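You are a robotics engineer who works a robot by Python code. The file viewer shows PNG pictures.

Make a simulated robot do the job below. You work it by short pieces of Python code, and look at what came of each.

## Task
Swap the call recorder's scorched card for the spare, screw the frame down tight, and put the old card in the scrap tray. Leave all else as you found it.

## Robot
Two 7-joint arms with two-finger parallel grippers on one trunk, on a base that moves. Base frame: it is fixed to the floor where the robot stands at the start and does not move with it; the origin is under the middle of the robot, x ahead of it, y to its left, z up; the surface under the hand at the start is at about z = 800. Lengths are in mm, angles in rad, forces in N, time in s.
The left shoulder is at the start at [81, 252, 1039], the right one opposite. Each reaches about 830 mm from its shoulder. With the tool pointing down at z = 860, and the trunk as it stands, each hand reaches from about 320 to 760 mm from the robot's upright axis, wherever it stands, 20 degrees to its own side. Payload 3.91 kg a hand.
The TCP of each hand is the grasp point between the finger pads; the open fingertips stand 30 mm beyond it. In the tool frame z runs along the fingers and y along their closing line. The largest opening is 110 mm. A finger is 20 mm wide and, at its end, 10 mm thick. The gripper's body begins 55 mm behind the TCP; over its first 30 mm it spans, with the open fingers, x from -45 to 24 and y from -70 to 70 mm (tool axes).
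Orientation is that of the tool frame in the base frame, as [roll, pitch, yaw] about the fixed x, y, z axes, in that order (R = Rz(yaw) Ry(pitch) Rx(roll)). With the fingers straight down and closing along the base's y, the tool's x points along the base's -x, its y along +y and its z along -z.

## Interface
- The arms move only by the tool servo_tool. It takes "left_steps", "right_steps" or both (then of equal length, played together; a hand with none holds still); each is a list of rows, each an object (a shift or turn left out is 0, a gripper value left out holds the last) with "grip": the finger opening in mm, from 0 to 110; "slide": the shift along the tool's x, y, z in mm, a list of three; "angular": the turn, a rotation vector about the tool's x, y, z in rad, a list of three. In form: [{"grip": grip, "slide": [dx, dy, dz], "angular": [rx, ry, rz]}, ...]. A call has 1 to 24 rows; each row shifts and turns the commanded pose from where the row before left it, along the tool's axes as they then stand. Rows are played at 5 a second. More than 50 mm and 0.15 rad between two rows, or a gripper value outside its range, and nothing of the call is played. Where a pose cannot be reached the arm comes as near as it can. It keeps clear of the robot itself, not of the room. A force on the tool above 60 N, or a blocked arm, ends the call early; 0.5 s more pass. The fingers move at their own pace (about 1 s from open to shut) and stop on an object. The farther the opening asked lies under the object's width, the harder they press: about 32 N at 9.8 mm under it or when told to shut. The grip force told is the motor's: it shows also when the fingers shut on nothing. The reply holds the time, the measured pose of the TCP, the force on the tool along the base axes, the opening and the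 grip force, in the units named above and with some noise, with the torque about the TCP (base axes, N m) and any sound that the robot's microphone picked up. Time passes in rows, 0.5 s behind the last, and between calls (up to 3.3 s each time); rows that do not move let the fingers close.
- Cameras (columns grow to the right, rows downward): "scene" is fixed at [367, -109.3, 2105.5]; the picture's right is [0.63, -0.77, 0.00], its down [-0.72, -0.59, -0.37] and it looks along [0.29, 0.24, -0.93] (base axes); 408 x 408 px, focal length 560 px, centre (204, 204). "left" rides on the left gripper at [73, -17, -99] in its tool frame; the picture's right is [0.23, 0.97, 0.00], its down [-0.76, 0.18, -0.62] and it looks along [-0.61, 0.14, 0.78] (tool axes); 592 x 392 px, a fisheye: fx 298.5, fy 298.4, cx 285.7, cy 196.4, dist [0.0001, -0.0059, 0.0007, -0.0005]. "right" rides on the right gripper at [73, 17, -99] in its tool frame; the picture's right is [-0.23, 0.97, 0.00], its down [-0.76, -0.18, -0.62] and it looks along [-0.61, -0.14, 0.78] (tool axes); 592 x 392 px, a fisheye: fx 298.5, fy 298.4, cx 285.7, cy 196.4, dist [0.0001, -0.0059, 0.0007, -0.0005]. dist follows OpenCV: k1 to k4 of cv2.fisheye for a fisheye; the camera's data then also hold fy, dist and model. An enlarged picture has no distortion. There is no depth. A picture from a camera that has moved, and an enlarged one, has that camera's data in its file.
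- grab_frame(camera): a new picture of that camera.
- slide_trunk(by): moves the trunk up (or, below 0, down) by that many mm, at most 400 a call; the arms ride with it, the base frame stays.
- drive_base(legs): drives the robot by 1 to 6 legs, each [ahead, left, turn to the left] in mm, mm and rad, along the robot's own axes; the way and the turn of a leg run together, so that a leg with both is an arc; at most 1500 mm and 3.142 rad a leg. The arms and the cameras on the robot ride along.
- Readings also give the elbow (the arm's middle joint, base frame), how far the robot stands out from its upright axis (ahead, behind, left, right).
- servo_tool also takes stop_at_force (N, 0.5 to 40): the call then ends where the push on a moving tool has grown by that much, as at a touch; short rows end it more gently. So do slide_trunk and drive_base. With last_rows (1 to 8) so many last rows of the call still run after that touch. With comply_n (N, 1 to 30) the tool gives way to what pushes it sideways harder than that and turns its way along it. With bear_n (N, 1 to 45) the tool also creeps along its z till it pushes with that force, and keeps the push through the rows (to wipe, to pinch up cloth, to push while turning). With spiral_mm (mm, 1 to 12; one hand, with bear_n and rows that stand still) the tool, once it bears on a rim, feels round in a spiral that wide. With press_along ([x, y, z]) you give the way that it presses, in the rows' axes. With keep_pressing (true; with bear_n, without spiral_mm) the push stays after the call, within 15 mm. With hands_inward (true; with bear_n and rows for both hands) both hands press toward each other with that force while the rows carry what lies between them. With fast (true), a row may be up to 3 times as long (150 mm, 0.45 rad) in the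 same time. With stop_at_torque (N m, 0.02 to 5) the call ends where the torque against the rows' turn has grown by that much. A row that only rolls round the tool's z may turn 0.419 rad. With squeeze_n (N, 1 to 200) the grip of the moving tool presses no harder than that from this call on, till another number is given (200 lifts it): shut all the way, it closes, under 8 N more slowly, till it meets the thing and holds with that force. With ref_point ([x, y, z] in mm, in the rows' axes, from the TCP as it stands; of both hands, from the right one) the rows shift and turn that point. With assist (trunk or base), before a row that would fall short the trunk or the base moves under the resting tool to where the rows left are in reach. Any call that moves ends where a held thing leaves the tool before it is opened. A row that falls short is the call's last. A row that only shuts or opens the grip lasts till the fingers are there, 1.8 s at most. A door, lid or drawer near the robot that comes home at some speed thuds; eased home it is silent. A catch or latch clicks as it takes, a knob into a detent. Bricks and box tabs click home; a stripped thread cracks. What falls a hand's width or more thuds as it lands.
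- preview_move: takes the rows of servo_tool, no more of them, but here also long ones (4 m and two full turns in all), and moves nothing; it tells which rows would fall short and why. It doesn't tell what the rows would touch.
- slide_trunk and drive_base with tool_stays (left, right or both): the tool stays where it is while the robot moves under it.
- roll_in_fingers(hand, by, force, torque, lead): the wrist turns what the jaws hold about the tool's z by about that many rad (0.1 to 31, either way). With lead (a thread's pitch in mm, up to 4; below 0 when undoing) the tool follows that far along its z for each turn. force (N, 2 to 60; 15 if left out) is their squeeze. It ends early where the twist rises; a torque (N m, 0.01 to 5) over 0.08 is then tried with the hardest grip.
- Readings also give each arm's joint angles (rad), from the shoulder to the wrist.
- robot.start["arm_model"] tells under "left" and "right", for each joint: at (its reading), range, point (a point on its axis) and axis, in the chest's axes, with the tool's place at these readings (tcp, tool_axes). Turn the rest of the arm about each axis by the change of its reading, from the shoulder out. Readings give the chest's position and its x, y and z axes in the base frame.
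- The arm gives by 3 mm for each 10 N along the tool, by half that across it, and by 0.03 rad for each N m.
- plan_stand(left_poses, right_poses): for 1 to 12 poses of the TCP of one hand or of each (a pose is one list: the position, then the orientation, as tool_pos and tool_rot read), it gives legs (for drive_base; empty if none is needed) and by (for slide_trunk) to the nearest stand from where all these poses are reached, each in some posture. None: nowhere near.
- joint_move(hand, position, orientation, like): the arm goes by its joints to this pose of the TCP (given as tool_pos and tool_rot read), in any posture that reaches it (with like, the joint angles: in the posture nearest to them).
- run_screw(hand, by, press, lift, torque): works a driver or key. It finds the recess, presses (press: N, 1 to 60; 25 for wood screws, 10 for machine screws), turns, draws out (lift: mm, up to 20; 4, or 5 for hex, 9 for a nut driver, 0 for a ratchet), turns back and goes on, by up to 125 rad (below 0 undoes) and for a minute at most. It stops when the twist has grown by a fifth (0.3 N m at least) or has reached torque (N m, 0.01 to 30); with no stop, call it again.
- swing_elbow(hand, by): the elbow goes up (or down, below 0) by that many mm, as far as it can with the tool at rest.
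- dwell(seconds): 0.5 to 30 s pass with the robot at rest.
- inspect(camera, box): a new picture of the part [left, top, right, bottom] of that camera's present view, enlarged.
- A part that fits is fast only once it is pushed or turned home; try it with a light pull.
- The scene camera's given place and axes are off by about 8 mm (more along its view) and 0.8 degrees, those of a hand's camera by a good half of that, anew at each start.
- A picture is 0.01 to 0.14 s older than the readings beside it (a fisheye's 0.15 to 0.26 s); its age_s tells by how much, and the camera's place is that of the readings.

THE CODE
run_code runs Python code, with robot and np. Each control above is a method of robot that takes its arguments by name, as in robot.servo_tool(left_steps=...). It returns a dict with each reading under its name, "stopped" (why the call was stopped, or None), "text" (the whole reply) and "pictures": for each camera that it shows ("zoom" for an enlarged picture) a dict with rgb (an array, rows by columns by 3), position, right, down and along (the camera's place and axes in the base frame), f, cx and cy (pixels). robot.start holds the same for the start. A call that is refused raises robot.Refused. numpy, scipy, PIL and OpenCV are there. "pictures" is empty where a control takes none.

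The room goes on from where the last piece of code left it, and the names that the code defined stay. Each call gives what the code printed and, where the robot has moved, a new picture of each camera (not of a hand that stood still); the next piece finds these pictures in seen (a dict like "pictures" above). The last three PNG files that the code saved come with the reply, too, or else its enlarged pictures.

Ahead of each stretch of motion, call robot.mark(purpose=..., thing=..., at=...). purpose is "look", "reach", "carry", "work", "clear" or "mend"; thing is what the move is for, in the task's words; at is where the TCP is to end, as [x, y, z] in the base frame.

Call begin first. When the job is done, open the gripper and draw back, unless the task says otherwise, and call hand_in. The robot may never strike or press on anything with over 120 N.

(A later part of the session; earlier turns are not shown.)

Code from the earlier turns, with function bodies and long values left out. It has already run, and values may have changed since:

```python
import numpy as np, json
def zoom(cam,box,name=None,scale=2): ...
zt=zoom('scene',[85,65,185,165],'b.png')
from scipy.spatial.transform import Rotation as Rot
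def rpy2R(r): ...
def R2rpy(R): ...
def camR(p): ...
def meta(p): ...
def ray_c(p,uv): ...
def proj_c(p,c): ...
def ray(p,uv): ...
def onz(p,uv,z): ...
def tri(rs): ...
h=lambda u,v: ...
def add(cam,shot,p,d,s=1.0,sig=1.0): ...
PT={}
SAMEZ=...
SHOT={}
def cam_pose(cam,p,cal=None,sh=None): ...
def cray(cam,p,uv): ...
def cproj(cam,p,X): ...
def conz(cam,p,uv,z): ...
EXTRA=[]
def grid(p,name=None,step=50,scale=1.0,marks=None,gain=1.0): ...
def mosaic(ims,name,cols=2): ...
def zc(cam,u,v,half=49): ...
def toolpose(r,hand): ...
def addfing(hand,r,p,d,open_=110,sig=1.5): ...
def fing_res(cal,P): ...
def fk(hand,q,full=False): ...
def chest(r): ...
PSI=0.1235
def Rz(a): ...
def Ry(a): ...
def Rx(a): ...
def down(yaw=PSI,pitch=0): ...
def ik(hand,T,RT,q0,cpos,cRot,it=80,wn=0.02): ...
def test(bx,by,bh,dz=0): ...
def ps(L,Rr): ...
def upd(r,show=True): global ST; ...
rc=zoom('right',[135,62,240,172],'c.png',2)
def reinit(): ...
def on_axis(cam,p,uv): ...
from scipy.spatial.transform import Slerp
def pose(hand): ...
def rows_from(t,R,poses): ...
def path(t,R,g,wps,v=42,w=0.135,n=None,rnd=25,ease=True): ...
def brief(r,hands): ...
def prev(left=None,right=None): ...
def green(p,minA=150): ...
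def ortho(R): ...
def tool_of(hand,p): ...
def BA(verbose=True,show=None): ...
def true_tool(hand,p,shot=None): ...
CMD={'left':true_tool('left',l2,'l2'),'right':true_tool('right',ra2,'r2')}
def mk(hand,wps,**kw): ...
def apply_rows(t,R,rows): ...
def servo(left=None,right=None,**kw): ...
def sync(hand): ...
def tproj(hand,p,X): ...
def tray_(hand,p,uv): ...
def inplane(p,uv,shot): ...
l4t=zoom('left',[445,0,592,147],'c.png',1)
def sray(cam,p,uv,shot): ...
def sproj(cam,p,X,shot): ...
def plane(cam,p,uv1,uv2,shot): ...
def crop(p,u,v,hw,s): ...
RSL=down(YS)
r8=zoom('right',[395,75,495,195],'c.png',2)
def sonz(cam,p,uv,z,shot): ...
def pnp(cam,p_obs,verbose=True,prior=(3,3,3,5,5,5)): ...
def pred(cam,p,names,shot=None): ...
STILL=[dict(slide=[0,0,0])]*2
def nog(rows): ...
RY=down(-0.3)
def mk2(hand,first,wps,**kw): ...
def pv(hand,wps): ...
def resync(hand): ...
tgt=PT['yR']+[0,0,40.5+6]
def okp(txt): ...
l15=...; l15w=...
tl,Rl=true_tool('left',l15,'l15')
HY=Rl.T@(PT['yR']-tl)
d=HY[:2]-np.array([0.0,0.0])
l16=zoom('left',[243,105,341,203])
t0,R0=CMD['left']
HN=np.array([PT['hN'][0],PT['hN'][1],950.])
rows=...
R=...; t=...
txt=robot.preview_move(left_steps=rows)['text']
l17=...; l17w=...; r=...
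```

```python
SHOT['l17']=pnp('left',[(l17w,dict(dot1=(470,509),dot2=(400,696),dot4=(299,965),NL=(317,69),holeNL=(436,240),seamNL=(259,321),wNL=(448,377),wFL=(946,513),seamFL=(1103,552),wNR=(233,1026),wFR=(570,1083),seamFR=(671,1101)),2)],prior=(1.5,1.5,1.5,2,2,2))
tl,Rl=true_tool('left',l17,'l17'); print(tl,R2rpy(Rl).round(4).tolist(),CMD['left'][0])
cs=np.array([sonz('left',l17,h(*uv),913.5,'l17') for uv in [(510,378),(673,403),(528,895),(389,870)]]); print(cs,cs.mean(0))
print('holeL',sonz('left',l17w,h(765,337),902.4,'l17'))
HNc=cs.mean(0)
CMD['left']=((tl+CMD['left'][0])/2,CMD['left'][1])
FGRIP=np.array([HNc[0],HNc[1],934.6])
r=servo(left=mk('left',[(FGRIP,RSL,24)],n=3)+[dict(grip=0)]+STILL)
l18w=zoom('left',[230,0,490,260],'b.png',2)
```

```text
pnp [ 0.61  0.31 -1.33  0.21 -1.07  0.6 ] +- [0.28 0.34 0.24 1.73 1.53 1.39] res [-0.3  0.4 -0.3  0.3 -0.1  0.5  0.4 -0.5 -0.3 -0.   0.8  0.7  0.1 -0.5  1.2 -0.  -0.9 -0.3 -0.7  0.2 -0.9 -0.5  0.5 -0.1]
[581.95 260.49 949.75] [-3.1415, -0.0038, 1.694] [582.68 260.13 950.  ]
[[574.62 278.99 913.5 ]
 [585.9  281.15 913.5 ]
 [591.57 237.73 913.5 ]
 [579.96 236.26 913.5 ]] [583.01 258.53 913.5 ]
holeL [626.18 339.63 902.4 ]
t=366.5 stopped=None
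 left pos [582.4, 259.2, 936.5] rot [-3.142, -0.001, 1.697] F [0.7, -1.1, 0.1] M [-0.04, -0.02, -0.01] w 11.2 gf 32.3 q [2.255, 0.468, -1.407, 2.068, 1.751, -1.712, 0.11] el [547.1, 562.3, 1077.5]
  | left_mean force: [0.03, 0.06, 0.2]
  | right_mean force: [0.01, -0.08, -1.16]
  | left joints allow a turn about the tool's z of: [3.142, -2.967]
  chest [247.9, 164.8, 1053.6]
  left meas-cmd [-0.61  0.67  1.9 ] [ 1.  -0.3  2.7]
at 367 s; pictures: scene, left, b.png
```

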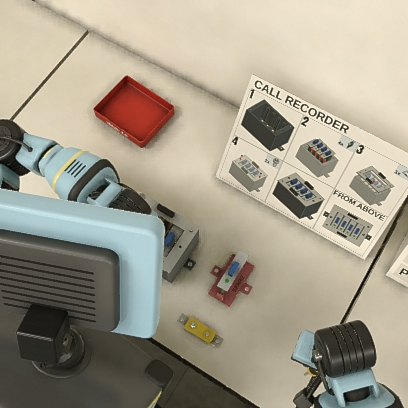

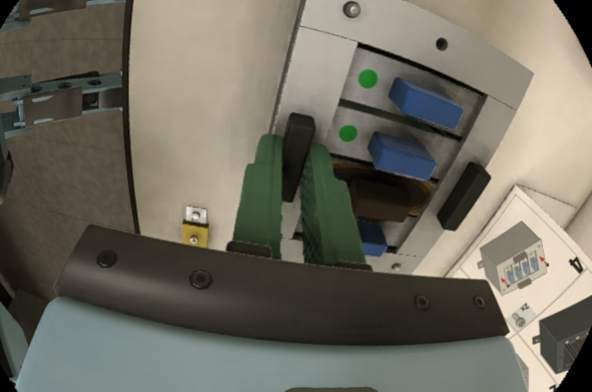

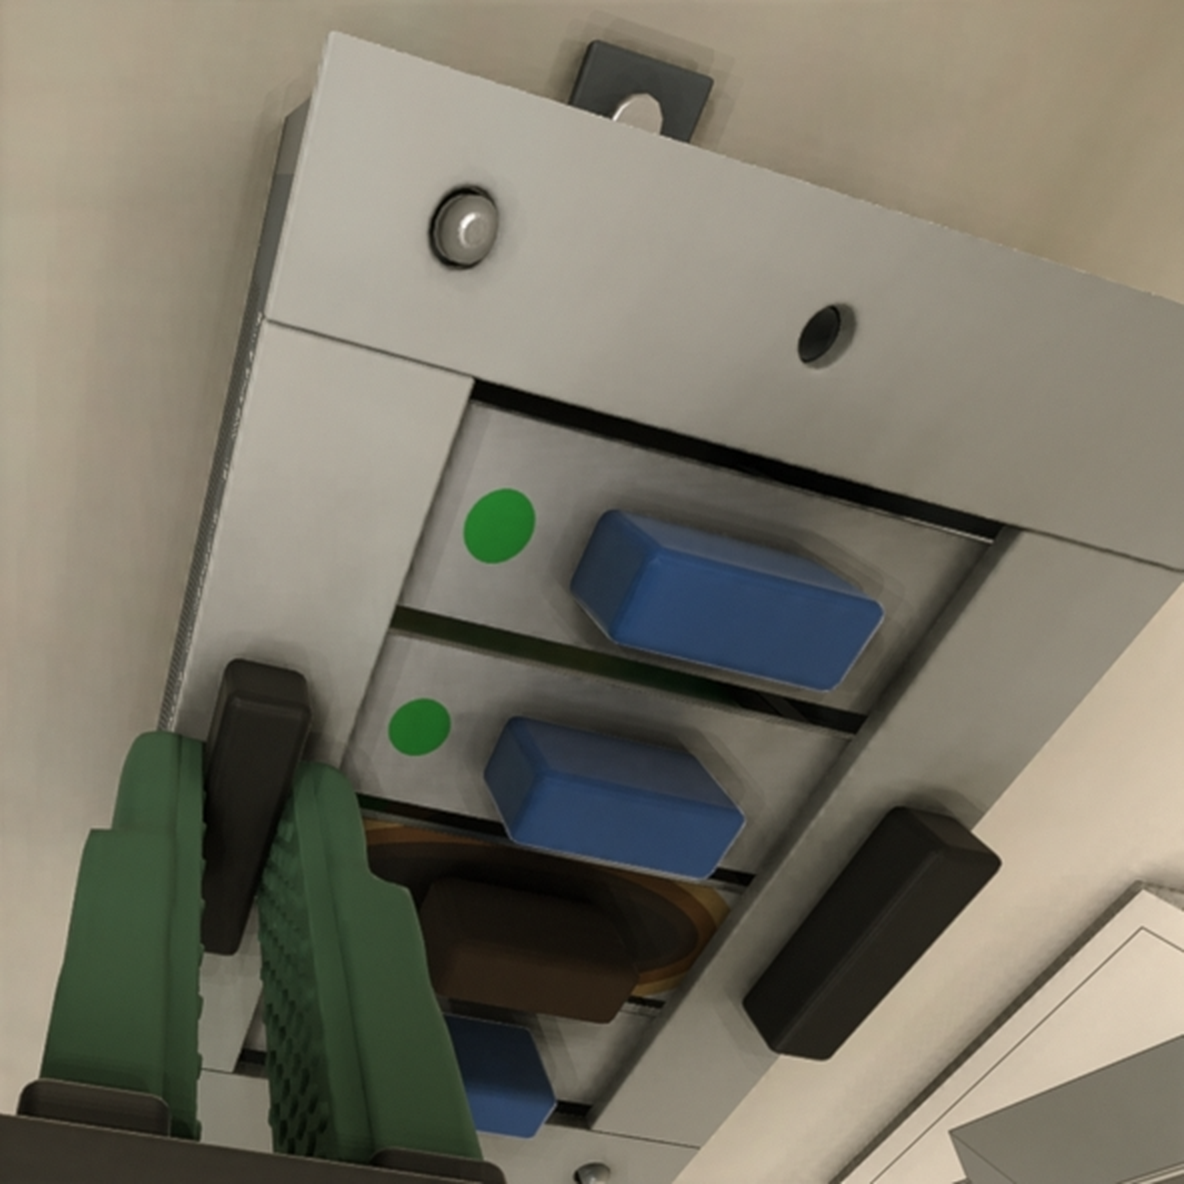

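```python
SHOT['l18']=pnp('left',[(l18w,dict(dot1=(500,525),dot2=(420,727),NL=(331,32),holeNL=(464,227),seamNL=(263,318),wNL=(473,378),wFL=(1023,530),wNR=(236,1072),wFR=(592,1132)),2)],prior=(1.5,1.5,1.5,2,2,2))
FHOME=true_tool('left',l18w,'l18'); print(FHOME[0],R2rpy(FHOME[1]).round(4).tolist())
FLOC={n:FHOME[1].T@(PT[n]-FHOME[0]) for n in ('NL','FL','FR','NR','holeNL','holeFR','seamNL','seamFL','seamFR','seamNR','wNL','wFL','wFR','wNR')}
robot.mark(purpose='carry',thing='frame',at=[585.,492.,834.])
r=servo(left=[dict(slide=[0,0,-3]),dict(slide=[0,0,-5]),dict(slide=[0,0,-5])],stop_at_force=12)
l19w=zoom('left',[230,0,490,260]); grid(l19w,'b.png',scale=2,marks={n:tproj('left',l19w,X) for n,X in FLOC.items()})
```

```text
pnp [-0.9  -1.25 -0.28  1.38 -1.78  1.37] +- [0.26 0.33 0.24 1.79 1.61 1.52] res [-2.3  0.4 -1.8 -0.1  0.7 -0.6 -0.6 -0.1  1.9  0.7  1.   0.5  0.8 -0.2 -1.2  0.3  0.1 -1.2]
[582.52 258.78 935.04] [-3.1397, -0.0051, 1.6935]
t=367.5 stopped=None
 left pos [582.4, 259.5, 949.1] rot [-3.14, -0.002, 1.7] F [0.3, 0.4, -2.3] M [-0.01, 0.09, 0.0] w 11.2 gf 31.7 q [2.274, 0.464, -1.386, 2.054, 1.78, -1.733, 0.106] el [549.6, 559.4, 1085.3]
  | left joints allow a turn about the tool's z of: [3.142, -2.967]
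  chest [247.9, 164.8, 1053.6]
  left meas-cmd [-0.61  0.97  1.5 ] [1.8 1.8 5.7]
at 368 s; pictures: scene, left, b.png
```

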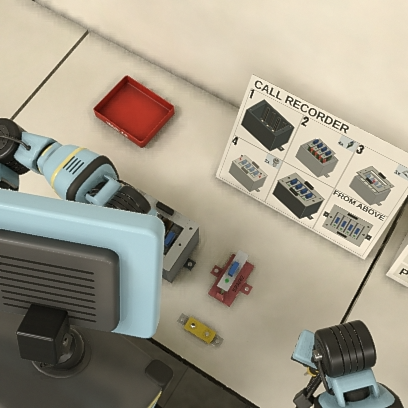

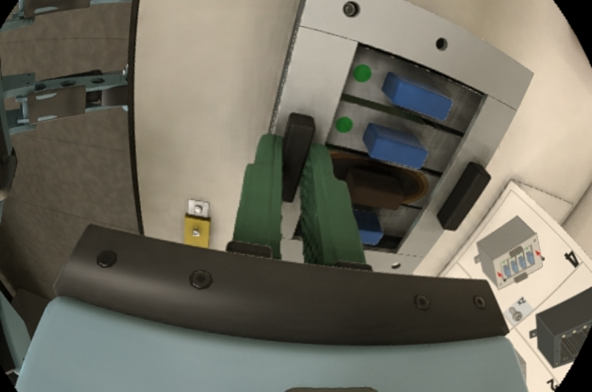

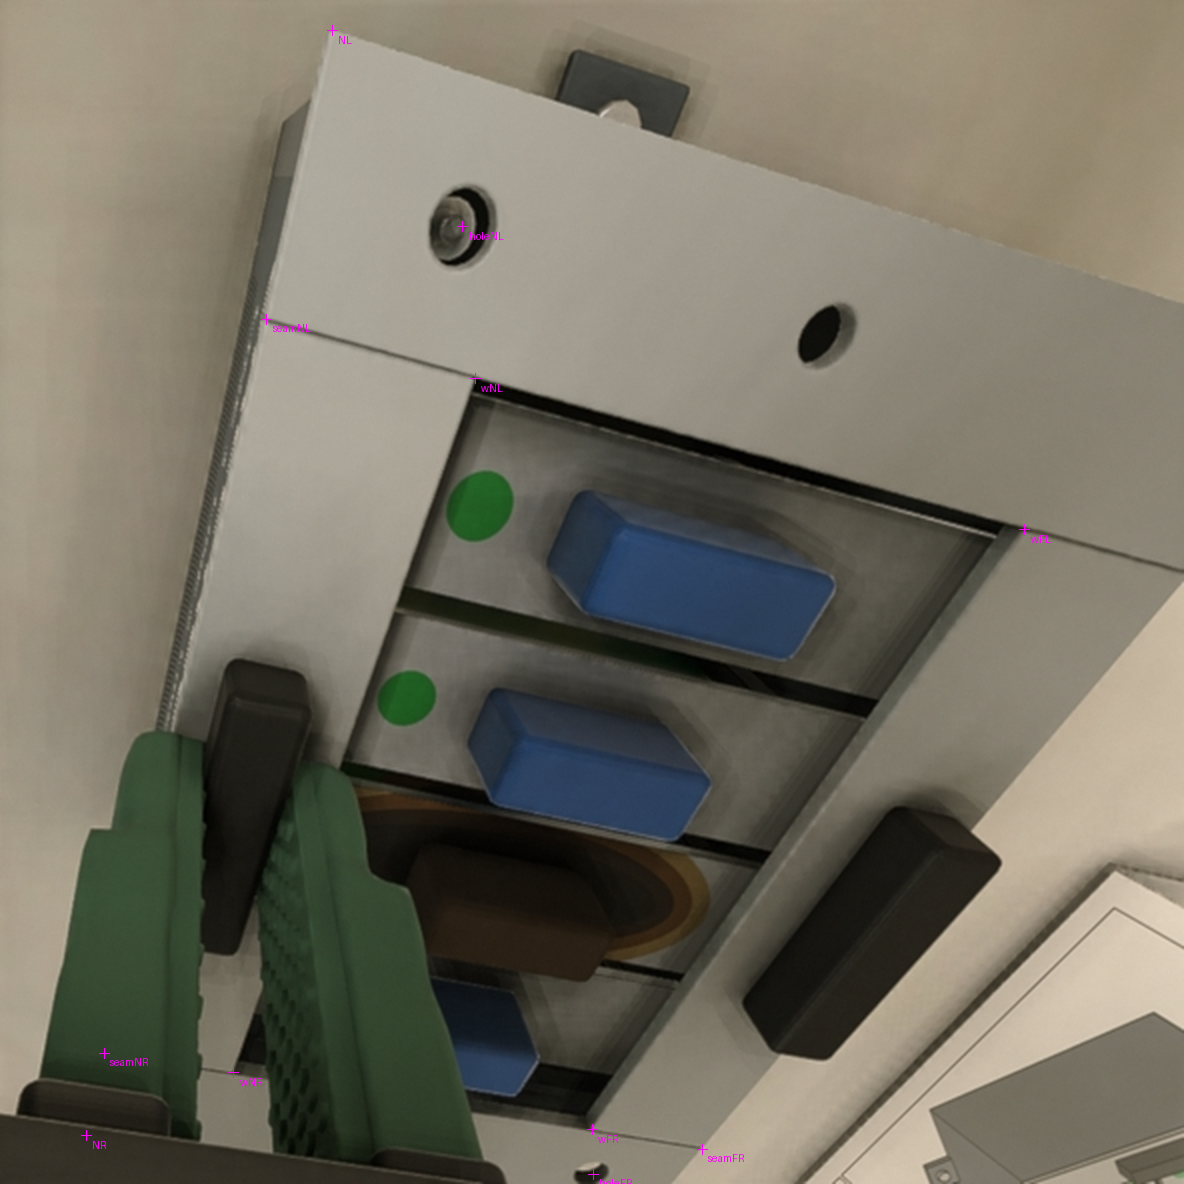

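```python
t0,R0=CMD['left']; FD=np.array([572.,495.,840.])
rows=mk('left',[(t0+[0,0,30],None,None),(np.array([FD[0],FD[1]-12,t0[2]+30]),None,None),(FD+[0,0,60],None,None),(FD,None,None)],rnd=20)
t,R=CMD['left']
for row in rows: t,R=apply_rows(t,R,[row]); print((t+R@FLOC['NR']).round(),(t+R@FLOC['FR']).round(),end=' | ')
txt=robot.preview_move(left_steps=rows)['text']; print(txt)
if okp(txt):
    r=servo(left=rows)
    r=servo(left=[dict(slide=[0,0,2])]+[dict(slide=[0,0,1.2])]*7,stop_at_force=3)
```

```text
[583. 176. 936.] [709. 191. 936.] | [582. 206. 945.] [708. 221. 945.] | [580. 245. 945.] [706. 260. 945.] | [578. 284. 945.] [704. 299. 945.] | [576. 323. 945.] [702. 338. 945.] | [574. 362. 945.] [700. 378. 945.] | [572. 395. 938.] [698. 410. 938.] | [572. 404. 903.] [698. 420. 903.] | [572. 409. 864.] [698. 424. 864.] | [572. 409. 825.] [698. 425. 825.] | [572. 409. 808.] [698. 425. 808.] | every row is in reach
t=370.1 stopped=None
 left pos [571.4, 494.7, 839.9] rot [-3.14, -0.004, 1.698] F [0.2, -0.5, -1.3] M [0.01, 0.08, -0.01] w 11.2 gf 31.9 q [1.998, 1.215, -1.426, 2.241, 1.527, -1.606, -0.49] el [371.4, 729.8, 1023.7]
  | left joints allow a turn about the tool's z of: [2.443, -3.491]
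  chest [248.0, 165.0, 1050.9]
  left meas-cmd [-0.6 -0.3 -0.1] [3.8 2.1 3.7]
t=372.0 stopped=stopped in row 7 (left hand): the force on the tool changed by as much as was asked; the commanded pose now lies on the row's line, as far along as the tool got
 left pos [570.6, 493.5, 835.1] rot [3.139, -0.002, 1.695] F [0.0, -0.9, 1.4] M [-0.14, 0.01, -0.02] w 11.2 gf 32.1 q [1.986, 1.216, -1.429, 2.246, 1.511, -1.595, -0.485] el [369.1, 728.6, 1022.3]
  | left joints allow a turn about the tool's z of: [2.443, -3.491]
  | stopped in row 7 (left hand): the force on the tool changed by as much as was asked; the commanded pose now lies on the row's line, as far along as the tool got
  chest [248.0, 164.9, 1050.9]
  left meas-cmd [-1.4 -1.5  5.5] [ 2.3 -2.3  0.7]
at 372 s; pictures: scene, left
```

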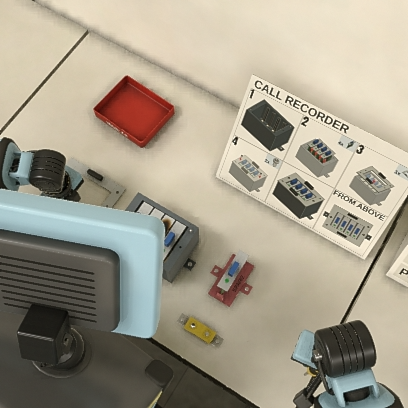

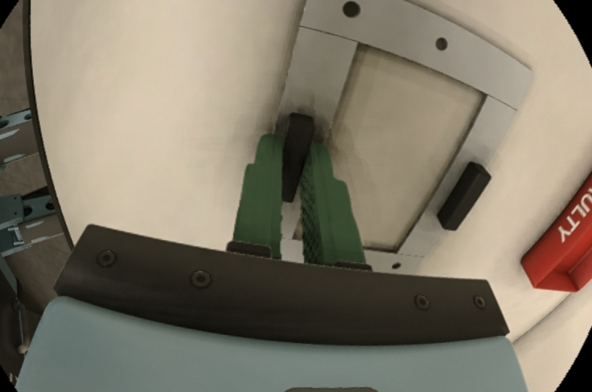

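```python
CMD['left']=(np.array([571.6,494.5,834.3]),CMD['left'][1]); t0,R0=CMD['left']; FDESK=(t0.copy(),R0.copy())
RC=down(PSI); K3=PT['k3'].copy()
tgt=np.array([K3[0],K3[1],955.])
rows=[dict(grip=26)]+mk2('left',[(t0+[0,0,18],None,26)],[(np.array([585,455,950.]),down(-1.0),24),(np.array([622,310,985.]),down(-0.15),20),(tgt,RC,20)],rnd=18)+STILL
t,R=CMD['left']
for row in rows: t,R=apply_rows(t,R,[row]); print((t+R@[0,0,31]).round(),end=' ')
txt=robot.preview_move(left_steps=rows)['text']; print(txt)
if okp(txt):
    robot.mark(purpose='reach',thing='scorched card',at=[float(K3[0]),float(K3[1]),931.])
    r=servo(left=rows)
    l20=zoom('left',[230,85,360,215],'a.png',2)
    l20w=zoom('left',[140,0,470,270],'b.png',2)
```

```text
[572. 494. 803.] [572. 494. 821.] [574. 488. 838.] [578. 476. 867.] [582. 465. 895.] [586. 451. 919.] [592. 429. 925.] [597. 407. 931.] [603. 385. 936.] [609. 362. 941.] [614. 340. 947.] [620. 318. 952.] [626. 292. 945.] [633. 264. 930.] [637. 251. 924.] [637. 251. 924.] [637. 251. 924.] every row is in reach
t=375.9 stopped=None
 left pos [637.0, 250.9, 956.5] rot [-3.141, 0.001, -3.016] F [0.0, -0.1, 0.1] M [-0.02, -0.02, 0.04] w 20.3 gf 0.1 q [2.314, 0.412, -1.442, 1.843, 1.765, -1.714, 1.515] el [551.1, 546.0, 1096.2]
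  | left_mean force: [0.38, -0.19, -0.04]
  | right_mean force: [-0.01, -0.02, -0.71]
  | left joints allow a turn about the tool's z of: [4.538, -1.571]
  chest [247.9, 164.5, 1053.4]
  left meas-cmd [ 0.46 -0.39  1.5 ] [-0.5 -1.1  2.1]
at 376 s; pictures: scene, left, a.png, b.png
```

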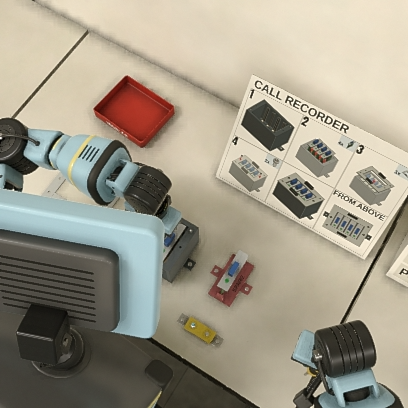

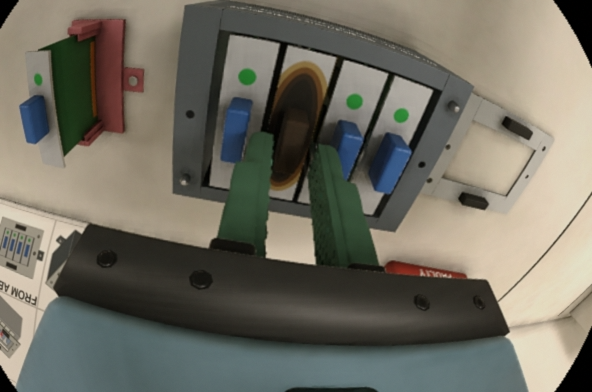

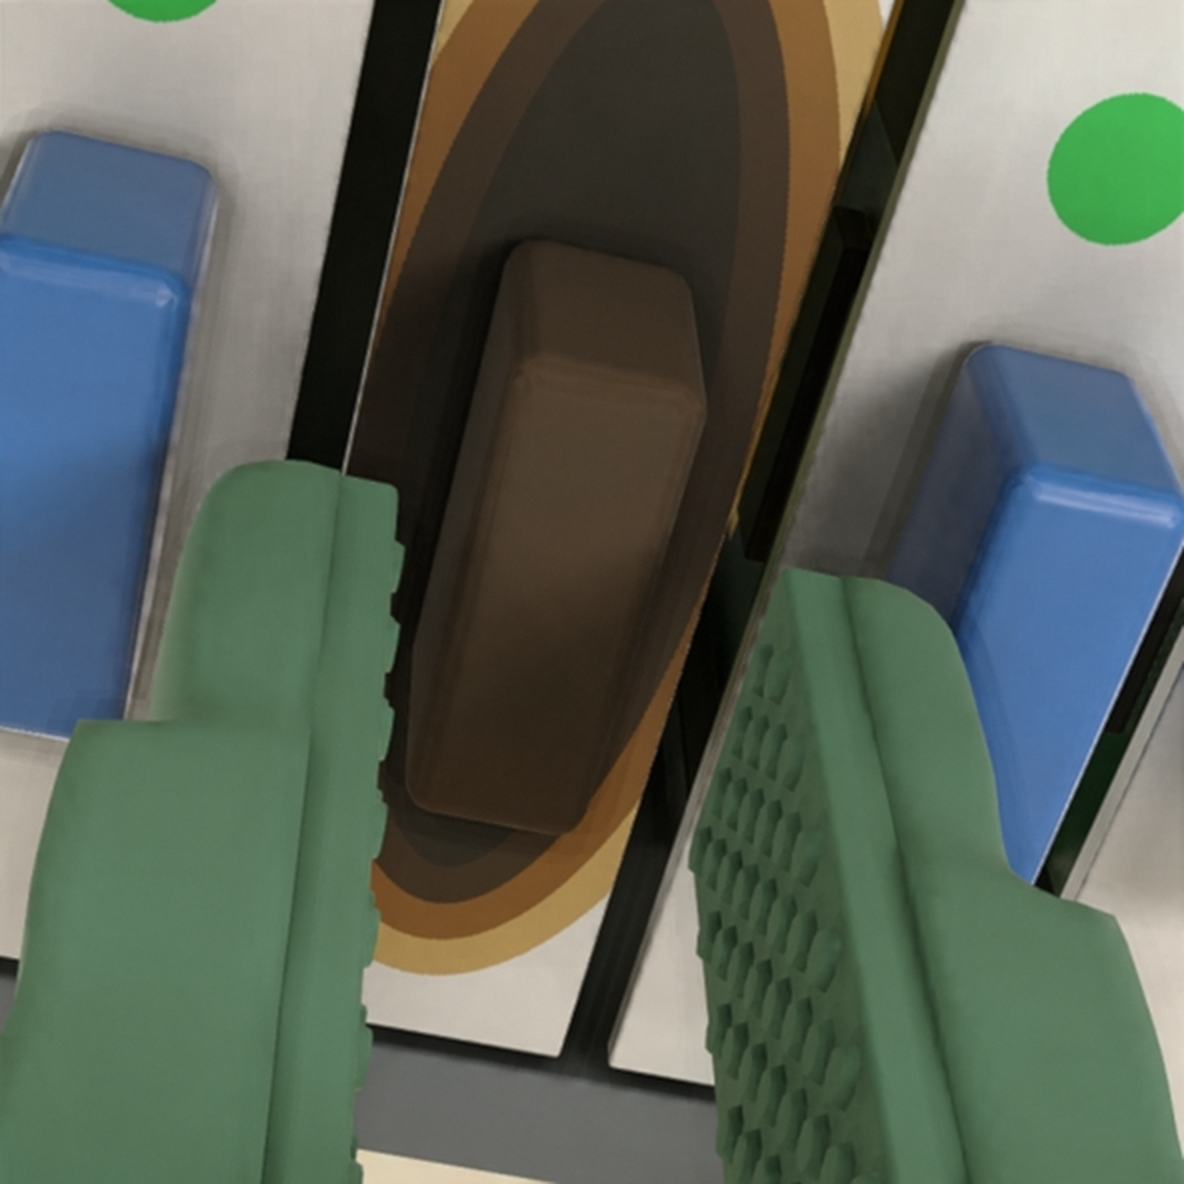

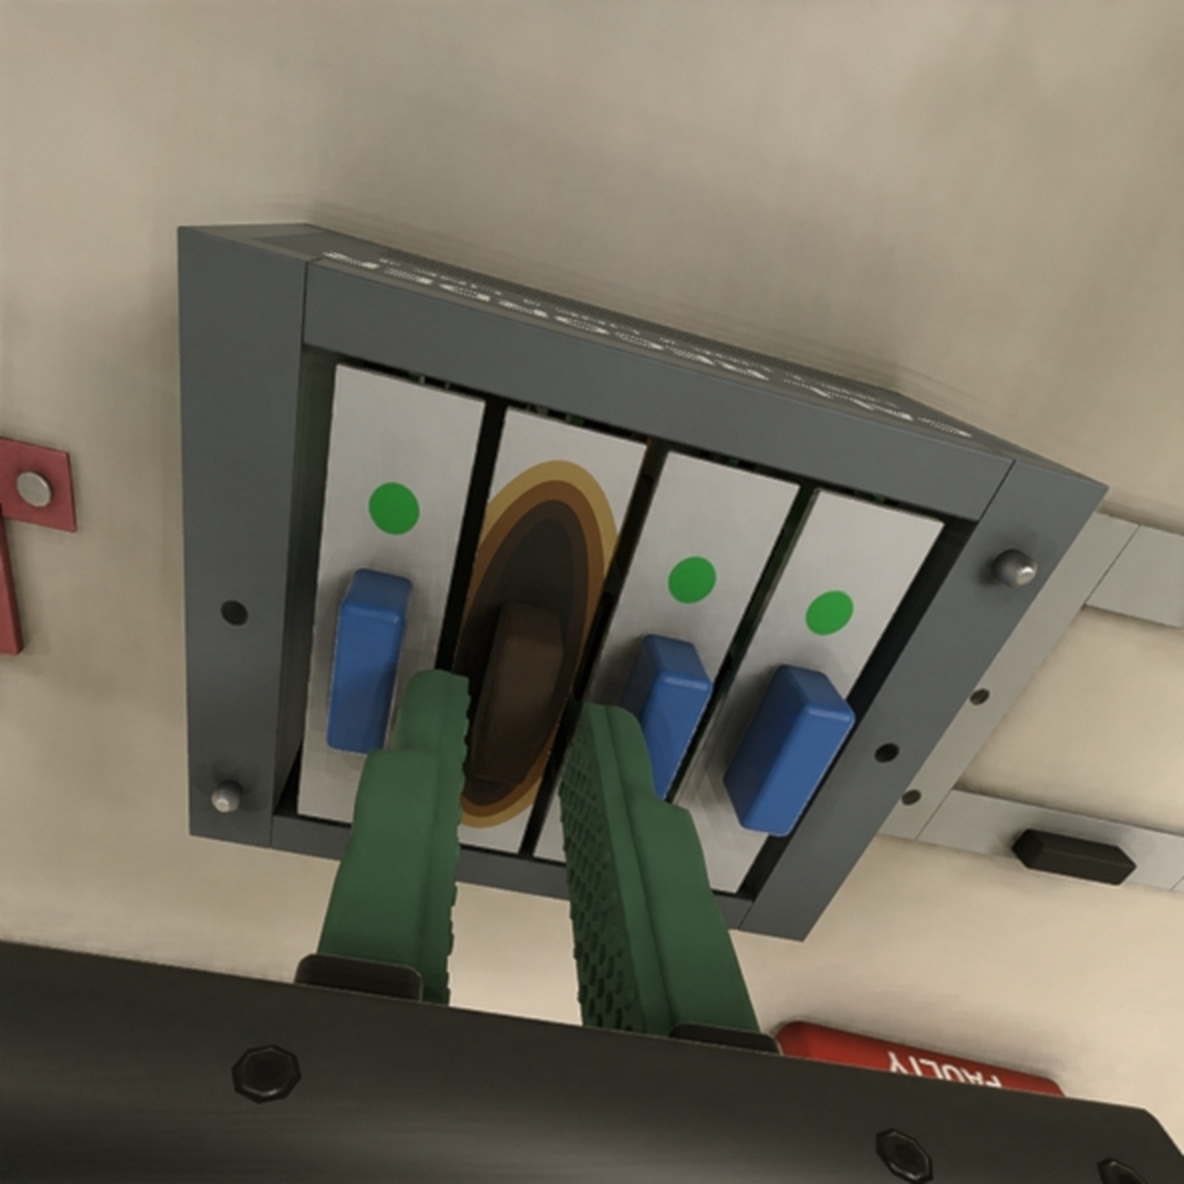

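```python
add('left','l20',l20w,dict(dot4=(394,508),dot2=(692,579),dot1=(830,612),k4=(366,677),k1=(797,771),spbL=(34,488),cNR=(178,228),cNL=(1108,487),cFR=(191,833),cFL=(803,940),thR=(234,612),thL=(887,752),
   p4NR=(338,364),p4NL=(485,401),p3NR=(508,407),p3NL=(647,442),p2NR=(668,451),p2NL=(798,485),p1NR=(819,489),p1NL=(944,521),p3FL=(519,852),p4FR=(298,813),p1FL=(736,892)),2,1.0)
SAMEZ[2]+=['p4NR','p4NL','p3NR','p3NL','p2NR','p2NL','p1NR','p1NL','p3FL','p4FR','p1FL']; SAMEZ.append(['cNR','cNL','cFR','cFL','thR','thL'])
EXTRA.append(lambda cal,P: np.r_[(P('thR')[:2]-P('sR')[:2])/0.2,(P('thL')[:2]-P('sL')[:2])/0.2])
BA(show=['cNR','cNL','cFR','cFL','thR','thL','p3NR','p3NL','p3FL','dot4','dot2','k2','k3','k4','ksp','spdot','spNL','spNR','spFL','spFR','NL']); print(SHOT['l20'])
tl,Rl=true_tool('left',l20,'l20'); print(tl,R2rpy(Rl).round(4).tolist(),CMD['left'][0])
cs=np.array([sonz('left',l20,h(*uv),916.5,'l20') for uv in [(512,362),(708,400),(578,838),(408,806)]]); print(cs,cs.mean(0))
ex=PT['k1']-PT['k4']; print('yaw',np.arctan2(-ex[0],ex[1]), (PT['k2']+PT['k4'])/2)
```

```text
cost 142.4 n 300
scene [ 2.38 -5.51  9.4  15.61 -5.13  9.35] +- [2.29 2.4  1.33 1.86 1.78 1.1 ]
left [-2.25 -1.87  1.13  1.17 -3.67  4.51] +- [0.21 0.22 0.3  1.21 1.2  1.07]
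right [ 2.56  0.71  4.98 -0.29  2.3   2.72] +- [0.26 0.27 0.35 1.34 1.24 1.09]
cNR [584.53 175.7  898.56] [0.42 0.48 0.8 ]
cNL [564.23 341.35 898.56] [0.44 0.73 0.8 ]
cFR [705.94 190.83 898.56] [0.95 0.6  0.8 ]
cFL [685.71 356.12 898.56] [0.93 0.94 0.8 ]
thR [644.12 192.78 898.56] [0.34 0.32 0.79]
thL [626.09 339.37 898.56] [0.32 0.32 0.78]
p3NR [590.13 232.5  898.04] [0.43 0.44 0.42]
p3NL [586.78 257.94 898.04] [0.43 0.46 0.42]
p3FL [683.77 270.29 898.04] [0.77 0.62 0.42]
dot4 [613.12 218.14 898.  ] [0.26 0.25 0.4 ]
dot2 [605.85 277.67 898.02] [0.25 0.25 0.4 ]
k2 [633.16 280.94 916.86] [0.27 0.26 0.41]
k3 [636.54 251.28 916.9 ] [0.32 0.28 0.44]
k4 [640.33 221.77 916.85] [0.28 0.26 0.43]
ksp [679.4   68.86 904.35] [0.52 0.48 0.74]
spdot [652.2   65.65 884.84] [0.36 0.34 0.48]
spNL [629.57  75.89 884.67] [0.35 0.33 0.48]
spNR [632.6   50.24 884.53] [0.38 0.35 0.5 ]
spFL [726.59  87.59 884.84] [0.43 0.38 0.5 ]
spFR [729.3   62.45 884.72] [0.44 0.38 0.49]
NL [561.6  343.63 902.13] [0.26 0.25 0.38]
outl right r0 spNR [-0.04  3.55]
[ 0.05  0.22 -0.19 -0.21  0.54 -0.36]
[636.35 251.05 956.35] [-3.1392, 0.0001, -3.0159] [636.54 251.29 955.  ]
[[623.24 243.76 916.5 ]
 [621.54 255.13 916.5 ]
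 [652.51 259.07 916.5 ]
 [653.95 247.91 916.5 ]] [637.81 251.47 916.5 ]
yaw 0.12196550439115457 [636.74 251.35 916.85]
at 376 s; pictures: none, as the robot has not moved
```

```python
CMD['left']=((tl+CMD['left'][0])/2,CMD['left'][1])
CGRIP=np.array([636.7,251.35,931.])
r=servo(left=mk('left',[(CGRIP,RC,None)],n=3)+[dict(grip=0)]+STILL)
l21w=zoom('left',[140,0,470,270],'b.png',2)
assert 9<r['left_grip_width']<14
robot.mark(purpose='work',thing='scorched card',at=[636.7,251.35,950.])
r=servo(left=[dict(slide=[0,0,-3])]*4+[dict(slide=[0,0,-4])]*2,stop_at_force=38)
l22w=zoom('left',[140,0,470,270],'a.png',1)
```

```text
t=377.8 stopped=None
 left pos [635.6, 251.1, 932.3] rot [-3.139, -0.001, -3.017] F [0.0, 0.1, 0.3] M [-0.01, 0.03, 0.03] w 11.0 gf 31.5 q [2.271, 0.421, -1.466, 1.869, 1.717, -1.681, 1.52] el [551.9, 546.3, 1081.2]
  | left_mean force: [-0.13, -0.81, 0.25]
  | right_mean force: [-0.03, 0.35, -0.57]
  | left joints allow a turn about the tool's z of: [4.538, -1.745]
  chest [247.8, 164.5, 1053.4]
  left meas-cmd [-1.1  -0.25  1.3 ] [-2.7  0.7  1.1]
t=379.4 stopped=None
 left pos [635.5, 252.1, 951.9] rot [-3.141, -0.001, -3.017] F [0.5, 0.8, -0.4] M [-0.01, 0.01, -0.05] w 10.9 gf 31.7 q [2.299, 0.415, -1.44, 1.85, 1.752, -1.712, 1.515] el [551.5, 543.1, 1092.5]
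  | left joints allow a turn about the tool's z of: [4.538, -1.571]
  | heard: pop
  chest [247.9, 164.6, 1053.4]
  left meas-cmd [-1.2   0.75  0.9 ] [-0.7  0.9  1.1]
at 379 s; pictures: scene, left, b.png, a.png
```

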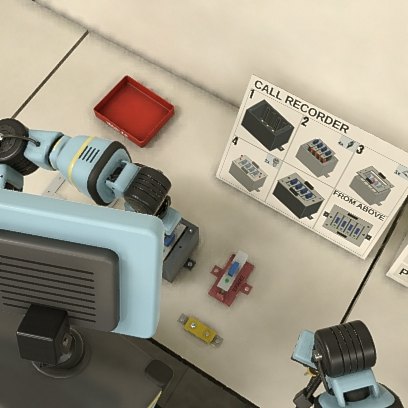

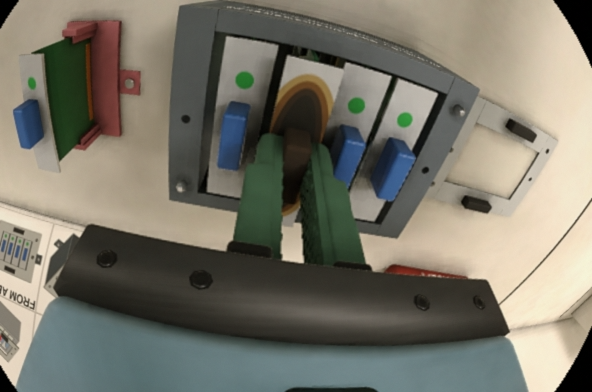

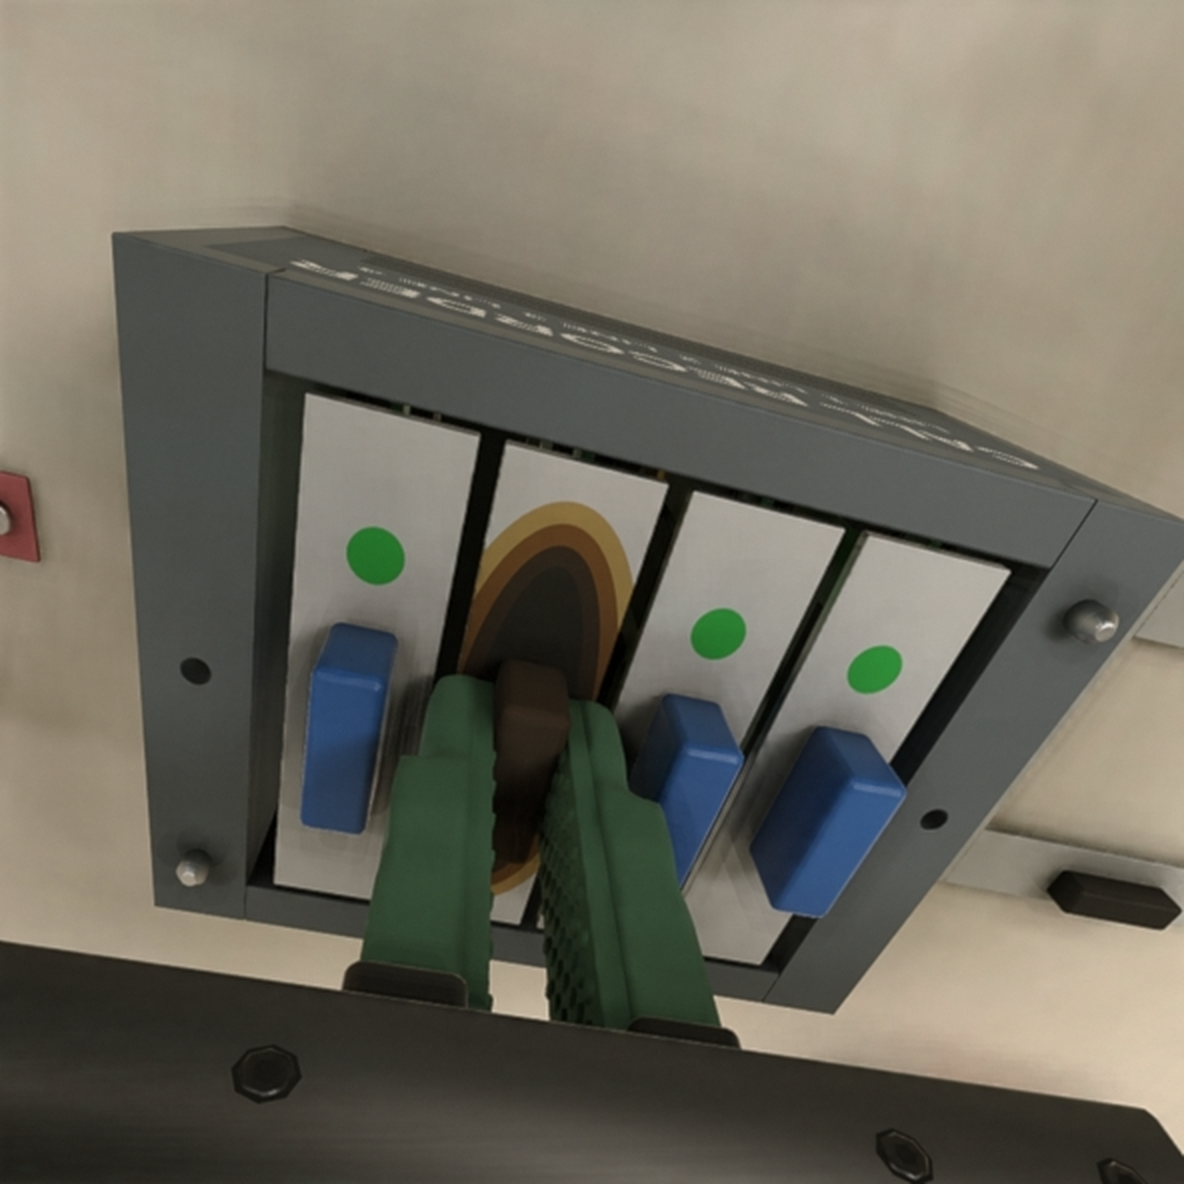

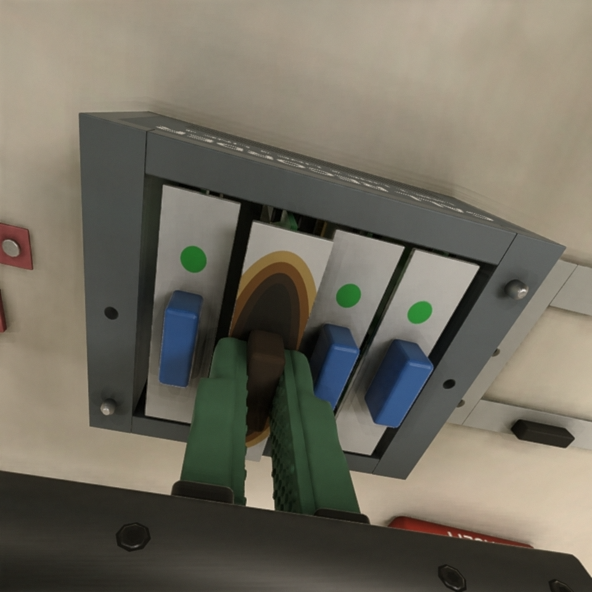

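```python
SHOT['l21']=pnp('left',[(l21w,dict(dot4=(376,555),dot2=(718,633),dot1=(874,669),cNR=(111,234),cFR=(156,906),cFL=(835,1014),thR=(195,671),thL=(933,819),p4NR=(307,393),p4NL=(479,434),p2NR=(695,491),p2NL=(843,528),p1NR=(865,534),p1NL=(1009,572)),2)],prior=(1.5,1.5,1.5,2,2,2))
CHOME=true_tool('left',l21w,'l21'); print(CHOME[0],R2rpy(CHOME[1]).round(4).tolist())
TC={}
for n,(a,b) in dict(NL=((72,358),(462,281)),FL=((342,87),(586,388)),FR=((726,336),(254,570)),NR=((462,630),(154,535))).items():
    X,e=tri([cray('scene',zt,h(*a)),sray('left',l4t,b,'l4')]); TC[n]=X; print(n,X,e)
print('floor corner',tri([cray('scene',zt,h(350,148)),sray('left',l4t,(538,375),'l4')]))
# card height from the spare: bottom of gold strip, near end
print('gold near',tri([sray('right',rc,h(595,379),'r1'),sray('right',r8,h(420,397),'r8')]),'gold far',tri([sray('right',rc,h(828,840),'r1'),sray('right',r8,h(316,808),'r8')]))
print('pcb top near',tri([sray('right',rc,h(338,486),'r1'),sray('right',r8,h(692,502),'r8')]))
```

```text
pnp [-0.01  0.19 -0.18  0.34 -0.29  1.16] +- [0.28 0.28 0.2  1.79 1.64 1.3 ] res [-0.3 -0.4  0.3 -0.   0.5 -0.   0.5  0.1 -0.6 -0.6 -1.3 -0.2 -0.2 -0.2  0.5  0.2 -0.1  0.   0.3  0.6 -1.2  0.3 -0.2  0.8  0.9  0.1  0.4 -1.2]
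[635.92 251.19 930.68] [-3.1392, -0.0006, -3.0172]
NL [810.1  633.93 832.04] [np.float64(0.2), np.float64(0.2)]
FL [944.91 638.41 827.34] [np.float64(0.2), np.float64(0.2)]
FR [948.33 473.28 829.75] [np.float64(1.7), np.float64(1.7)]
NR [813.51 468.44 832.56] [np.float64(0.2), np.float64(0.2)]
floor corner (array([938.66, 633.65, 805.46]), [np.float64(0.8), np.float64(0.8)])
gold near (array([642.73,  66.33, 804.56]), [np.float64(0.0), np.float64(0.0)]) gold far (array([719.42,  75.32, 805.46]), [np.float64(0.3), np.float64(0.3)])
pcb top near (array([629.83,  63.01, 883.68]), [np.float64(0.2), np.float64(0.2)])
at 379 s; pictures: none, as the robot has not moved
```

```python
t0,R0=CMD['left']; th=np.radians(36)
RT=Rz(0.02)@Ry(-(np.pi/2-th))@down(-np.pi/2); EDGE=np.array([928.,553.,802.]); TT=EDGE-RT[:,2]*114; print(TT)
sl=Slerp([0,1],Rot.from_matrix([R0,RT]))
up=np.array([t0[0],t0[1],1050.])
first=[(t0+[0,0,25],None,None),(t0+[0,0,57],None,None),(t0+[0,0,85],None,None)]
wps=[(up+[0,0,6],None,None),(np.array([690,400,1045.]),sl(0.35).as_matrix(),None),(TT+[-18,-10,85],sl(0.92).as_matrix(),None),(TT+[0,0,40],RT,None),(TT+[0,0,9],RT,None)]
rows=mk2('left',first,wps,rnd=15,ease=True)
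t,R=CMD['left']
for row in rows: t,R=apply_rows(t,R,[row]); print(t.round(),(t+R@[50,0,114]).round(),(t+R@[-50,0,114]).round())
txt=robot.preview_move(left_steps=rows)['text']; print(len(rows),txt)
```

```text
[835.79 551.16 869.01]
[637. 251. 976.] [587. 245. 862.] [686. 258. 862.]
[ 637.  251. 1008.] [587. 245. 894.] [686. 258. 894.]
[ 637.  251. 1036.] [587. 245. 922.] [686. 258. 922.]
[ 638.  256. 1053.] [589. 251. 939.] [689. 262. 939.]
[ 648.  283. 1054.] [604. 289. 937.] [704. 290. 943.]
[ 658.  312. 1052.] [621. 329. 934.] [720. 318. 944.]
[ 669.  341. 1049.] [640. 367. 931.] [736. 346. 945.]
[ 679.  370. 1047.] [659. 405. 930.] [752. 374. 946.]
[ 690.  398. 1044.] [679. 441. 928.] [768. 399. 947.]
[ 705.  416. 1035.] [704. 466. 921.] [787. 414. 941.]
[ 720.  433. 1024.] [730. 489. 913.] [806. 427. 934.]
[ 735.  450. 1013.] [757. 510. 906.] [825. 440. 927.]
[ 750.  467. 1002.] [783. 530. 900.] [842. 451. 920.]
[766. 484. 991.] [810. 548. 894.] [860. 463. 912.]
[781. 500. 980.] [836. 565. 889.] [876. 474. 904.]
[796. 517. 969.] [863. 580. 885.] [892. 485. 896.]
[812. 534. 958.] [888. 594. 880.] [907. 496. 888.]
[826. 546. 933.] [912. 601. 861.] [920. 502. 865.]
[836. 551. 896.] [927. 603. 829.] [929. 503. 829.]
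[836. 551. 878.] [927. 603. 811.] [929. 503. 811.]
20 every row is in reach
at 379 s; pictures: scene
```

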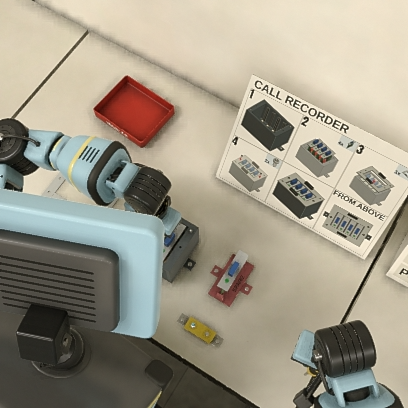

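```python
robot.mark(purpose='carry',thing='old card to the scrap tray',at=[float(x) for x in TT])
r=servo(left=rows+STILL[:1])
if r['stopped'] is None:
    l23=zoom('left',[130,0,460,260],'a.png',1)
    s23=zoom('scene',[80,60,190,170],'b.png',2)
```

```text
t=384.0 stopped=None
 left pos [834.0, 553.7, 878.4] rot [2.2, 0.001, 1.597] F [0.5, 1.3, -1.8] M [-0.01, 0.02, -0.02] w 10.9 gf 32.3 q [2.175, 1.056, -1.749, 1.756, 0.752, -0.759, -0.504] el [419.8, 705.2, 1041.9]
  | left joints allow a turn about the tool's z of: [2.967, -5.236]
  chest [247.7, 165.7, 1052.5]
  left meas-cmd [-1.79  2.54  0.39] [-1.   0.9  6.2]
at 384 s; pictures: scene, left, a.png, b.png
```

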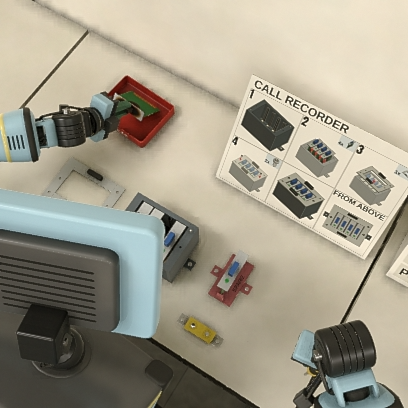

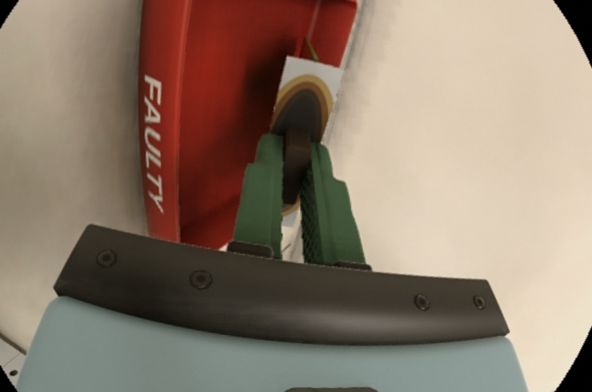

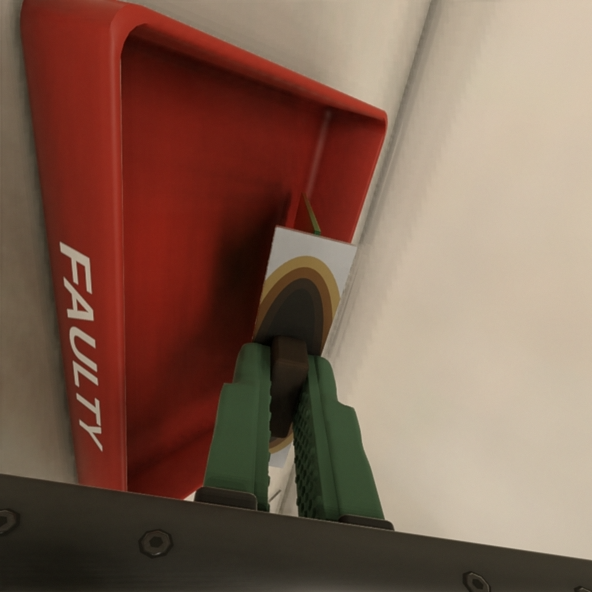

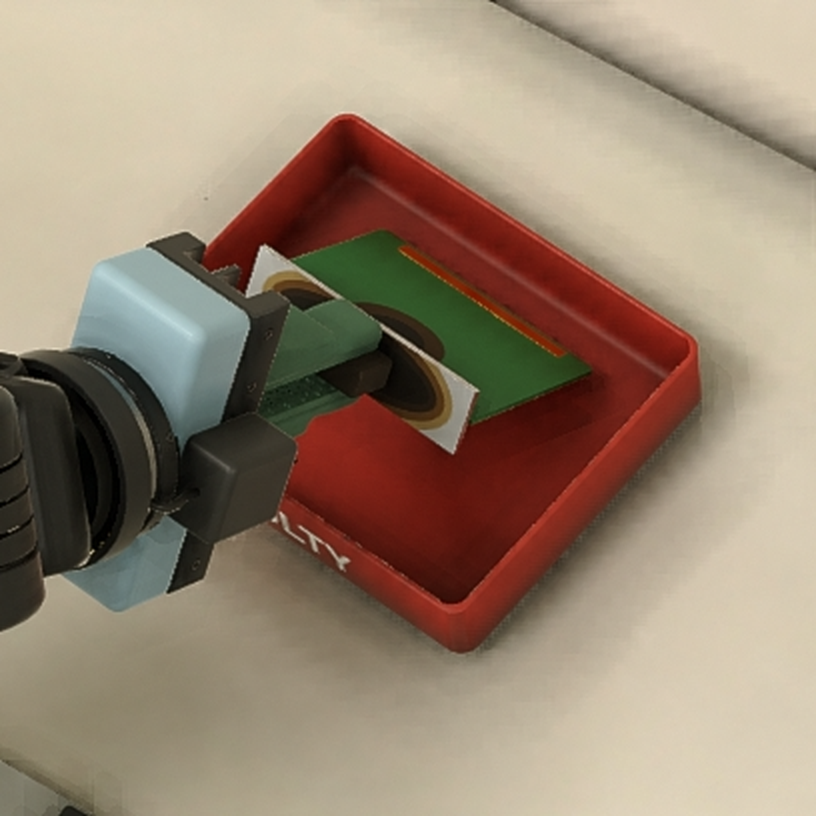

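```python
t0,R0=CMD['left']
def wrow(R,d,**k): return dict(slide=[float(x) for x in R.T@np.array(d,float)],**k)
r=servo(left=[wrow(R0,[3,0,-3])]+[wrow(R0,[0,0,-1.5])]*7,stop_at_force=2.0)
resync('left'); t0,R0=CMD['left']
robot.mark(purpose='clear',thing='old card',at=[float(x) for x in t0-R0[:,2]*40])
r=servo(left=[dict(grip=18),dict(grip=28),dict(grip=38),dict(slide=[0,0,-7]),dict(slide=[0,0,-9]),dict(slide=[0,0,-11]),dict(slide=[0,0,-13])]+STILL[:1])
s24=zoom('scene',[80,60,190,170],'b.png',2)
```

```text
t=385.8 stopped=stopped in row 6 (left hand): the force on the tool changed by as much as was asked; the commanded pose now lies on the row's line, as far along as the tool got
 left pos [838.7, 551.7, 870.4] rot [2.201, 0.001, 1.595] F [0.1, 0.1, 0.0] M [0.0, -0.07, -0.03] w 10.9 gf 32.2 q [2.154, 1.042, -1.745, 1.737, 0.731, -0.747, -0.49] el [423.9, 700.9, 1036.3]
  | left joints allow a turn about the tool's z of: [2.967, -5.236]
  | stopped in row 6 (left hand): the force on the tool changed by as much as was asked; the commanded pose now lies on the row's line, as far along as the tool got
  chest [247.6, 165.6, 1052.5]
  left meas-cmd [-0.09  0.54  5.89] [-1.   1.9  4.2]
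t=388.0 stopped=None
 left pos [804.8, 551.3, 892.1] rot [2.197, 0.001, 1.596] F [-0.1, 0.3, -0.3] M [-0.05, -0.02, 0.0] w 38.1 gf 0.0 q [2.189, 1.136, -1.723, 1.883, 0.747, -0.82, -0.494] el [398.2, 718.3, 1041.5]
  | left joints allow a turn about the tool's z of: [2.967, -5.236]
  chest [247.5, 165.6, 1052.5]
  left meas-cmd [-1.71  0.14 -1.73] [-0.9 -3.6  0.5]
at 388 s; pictures: scene, left, b.png
```

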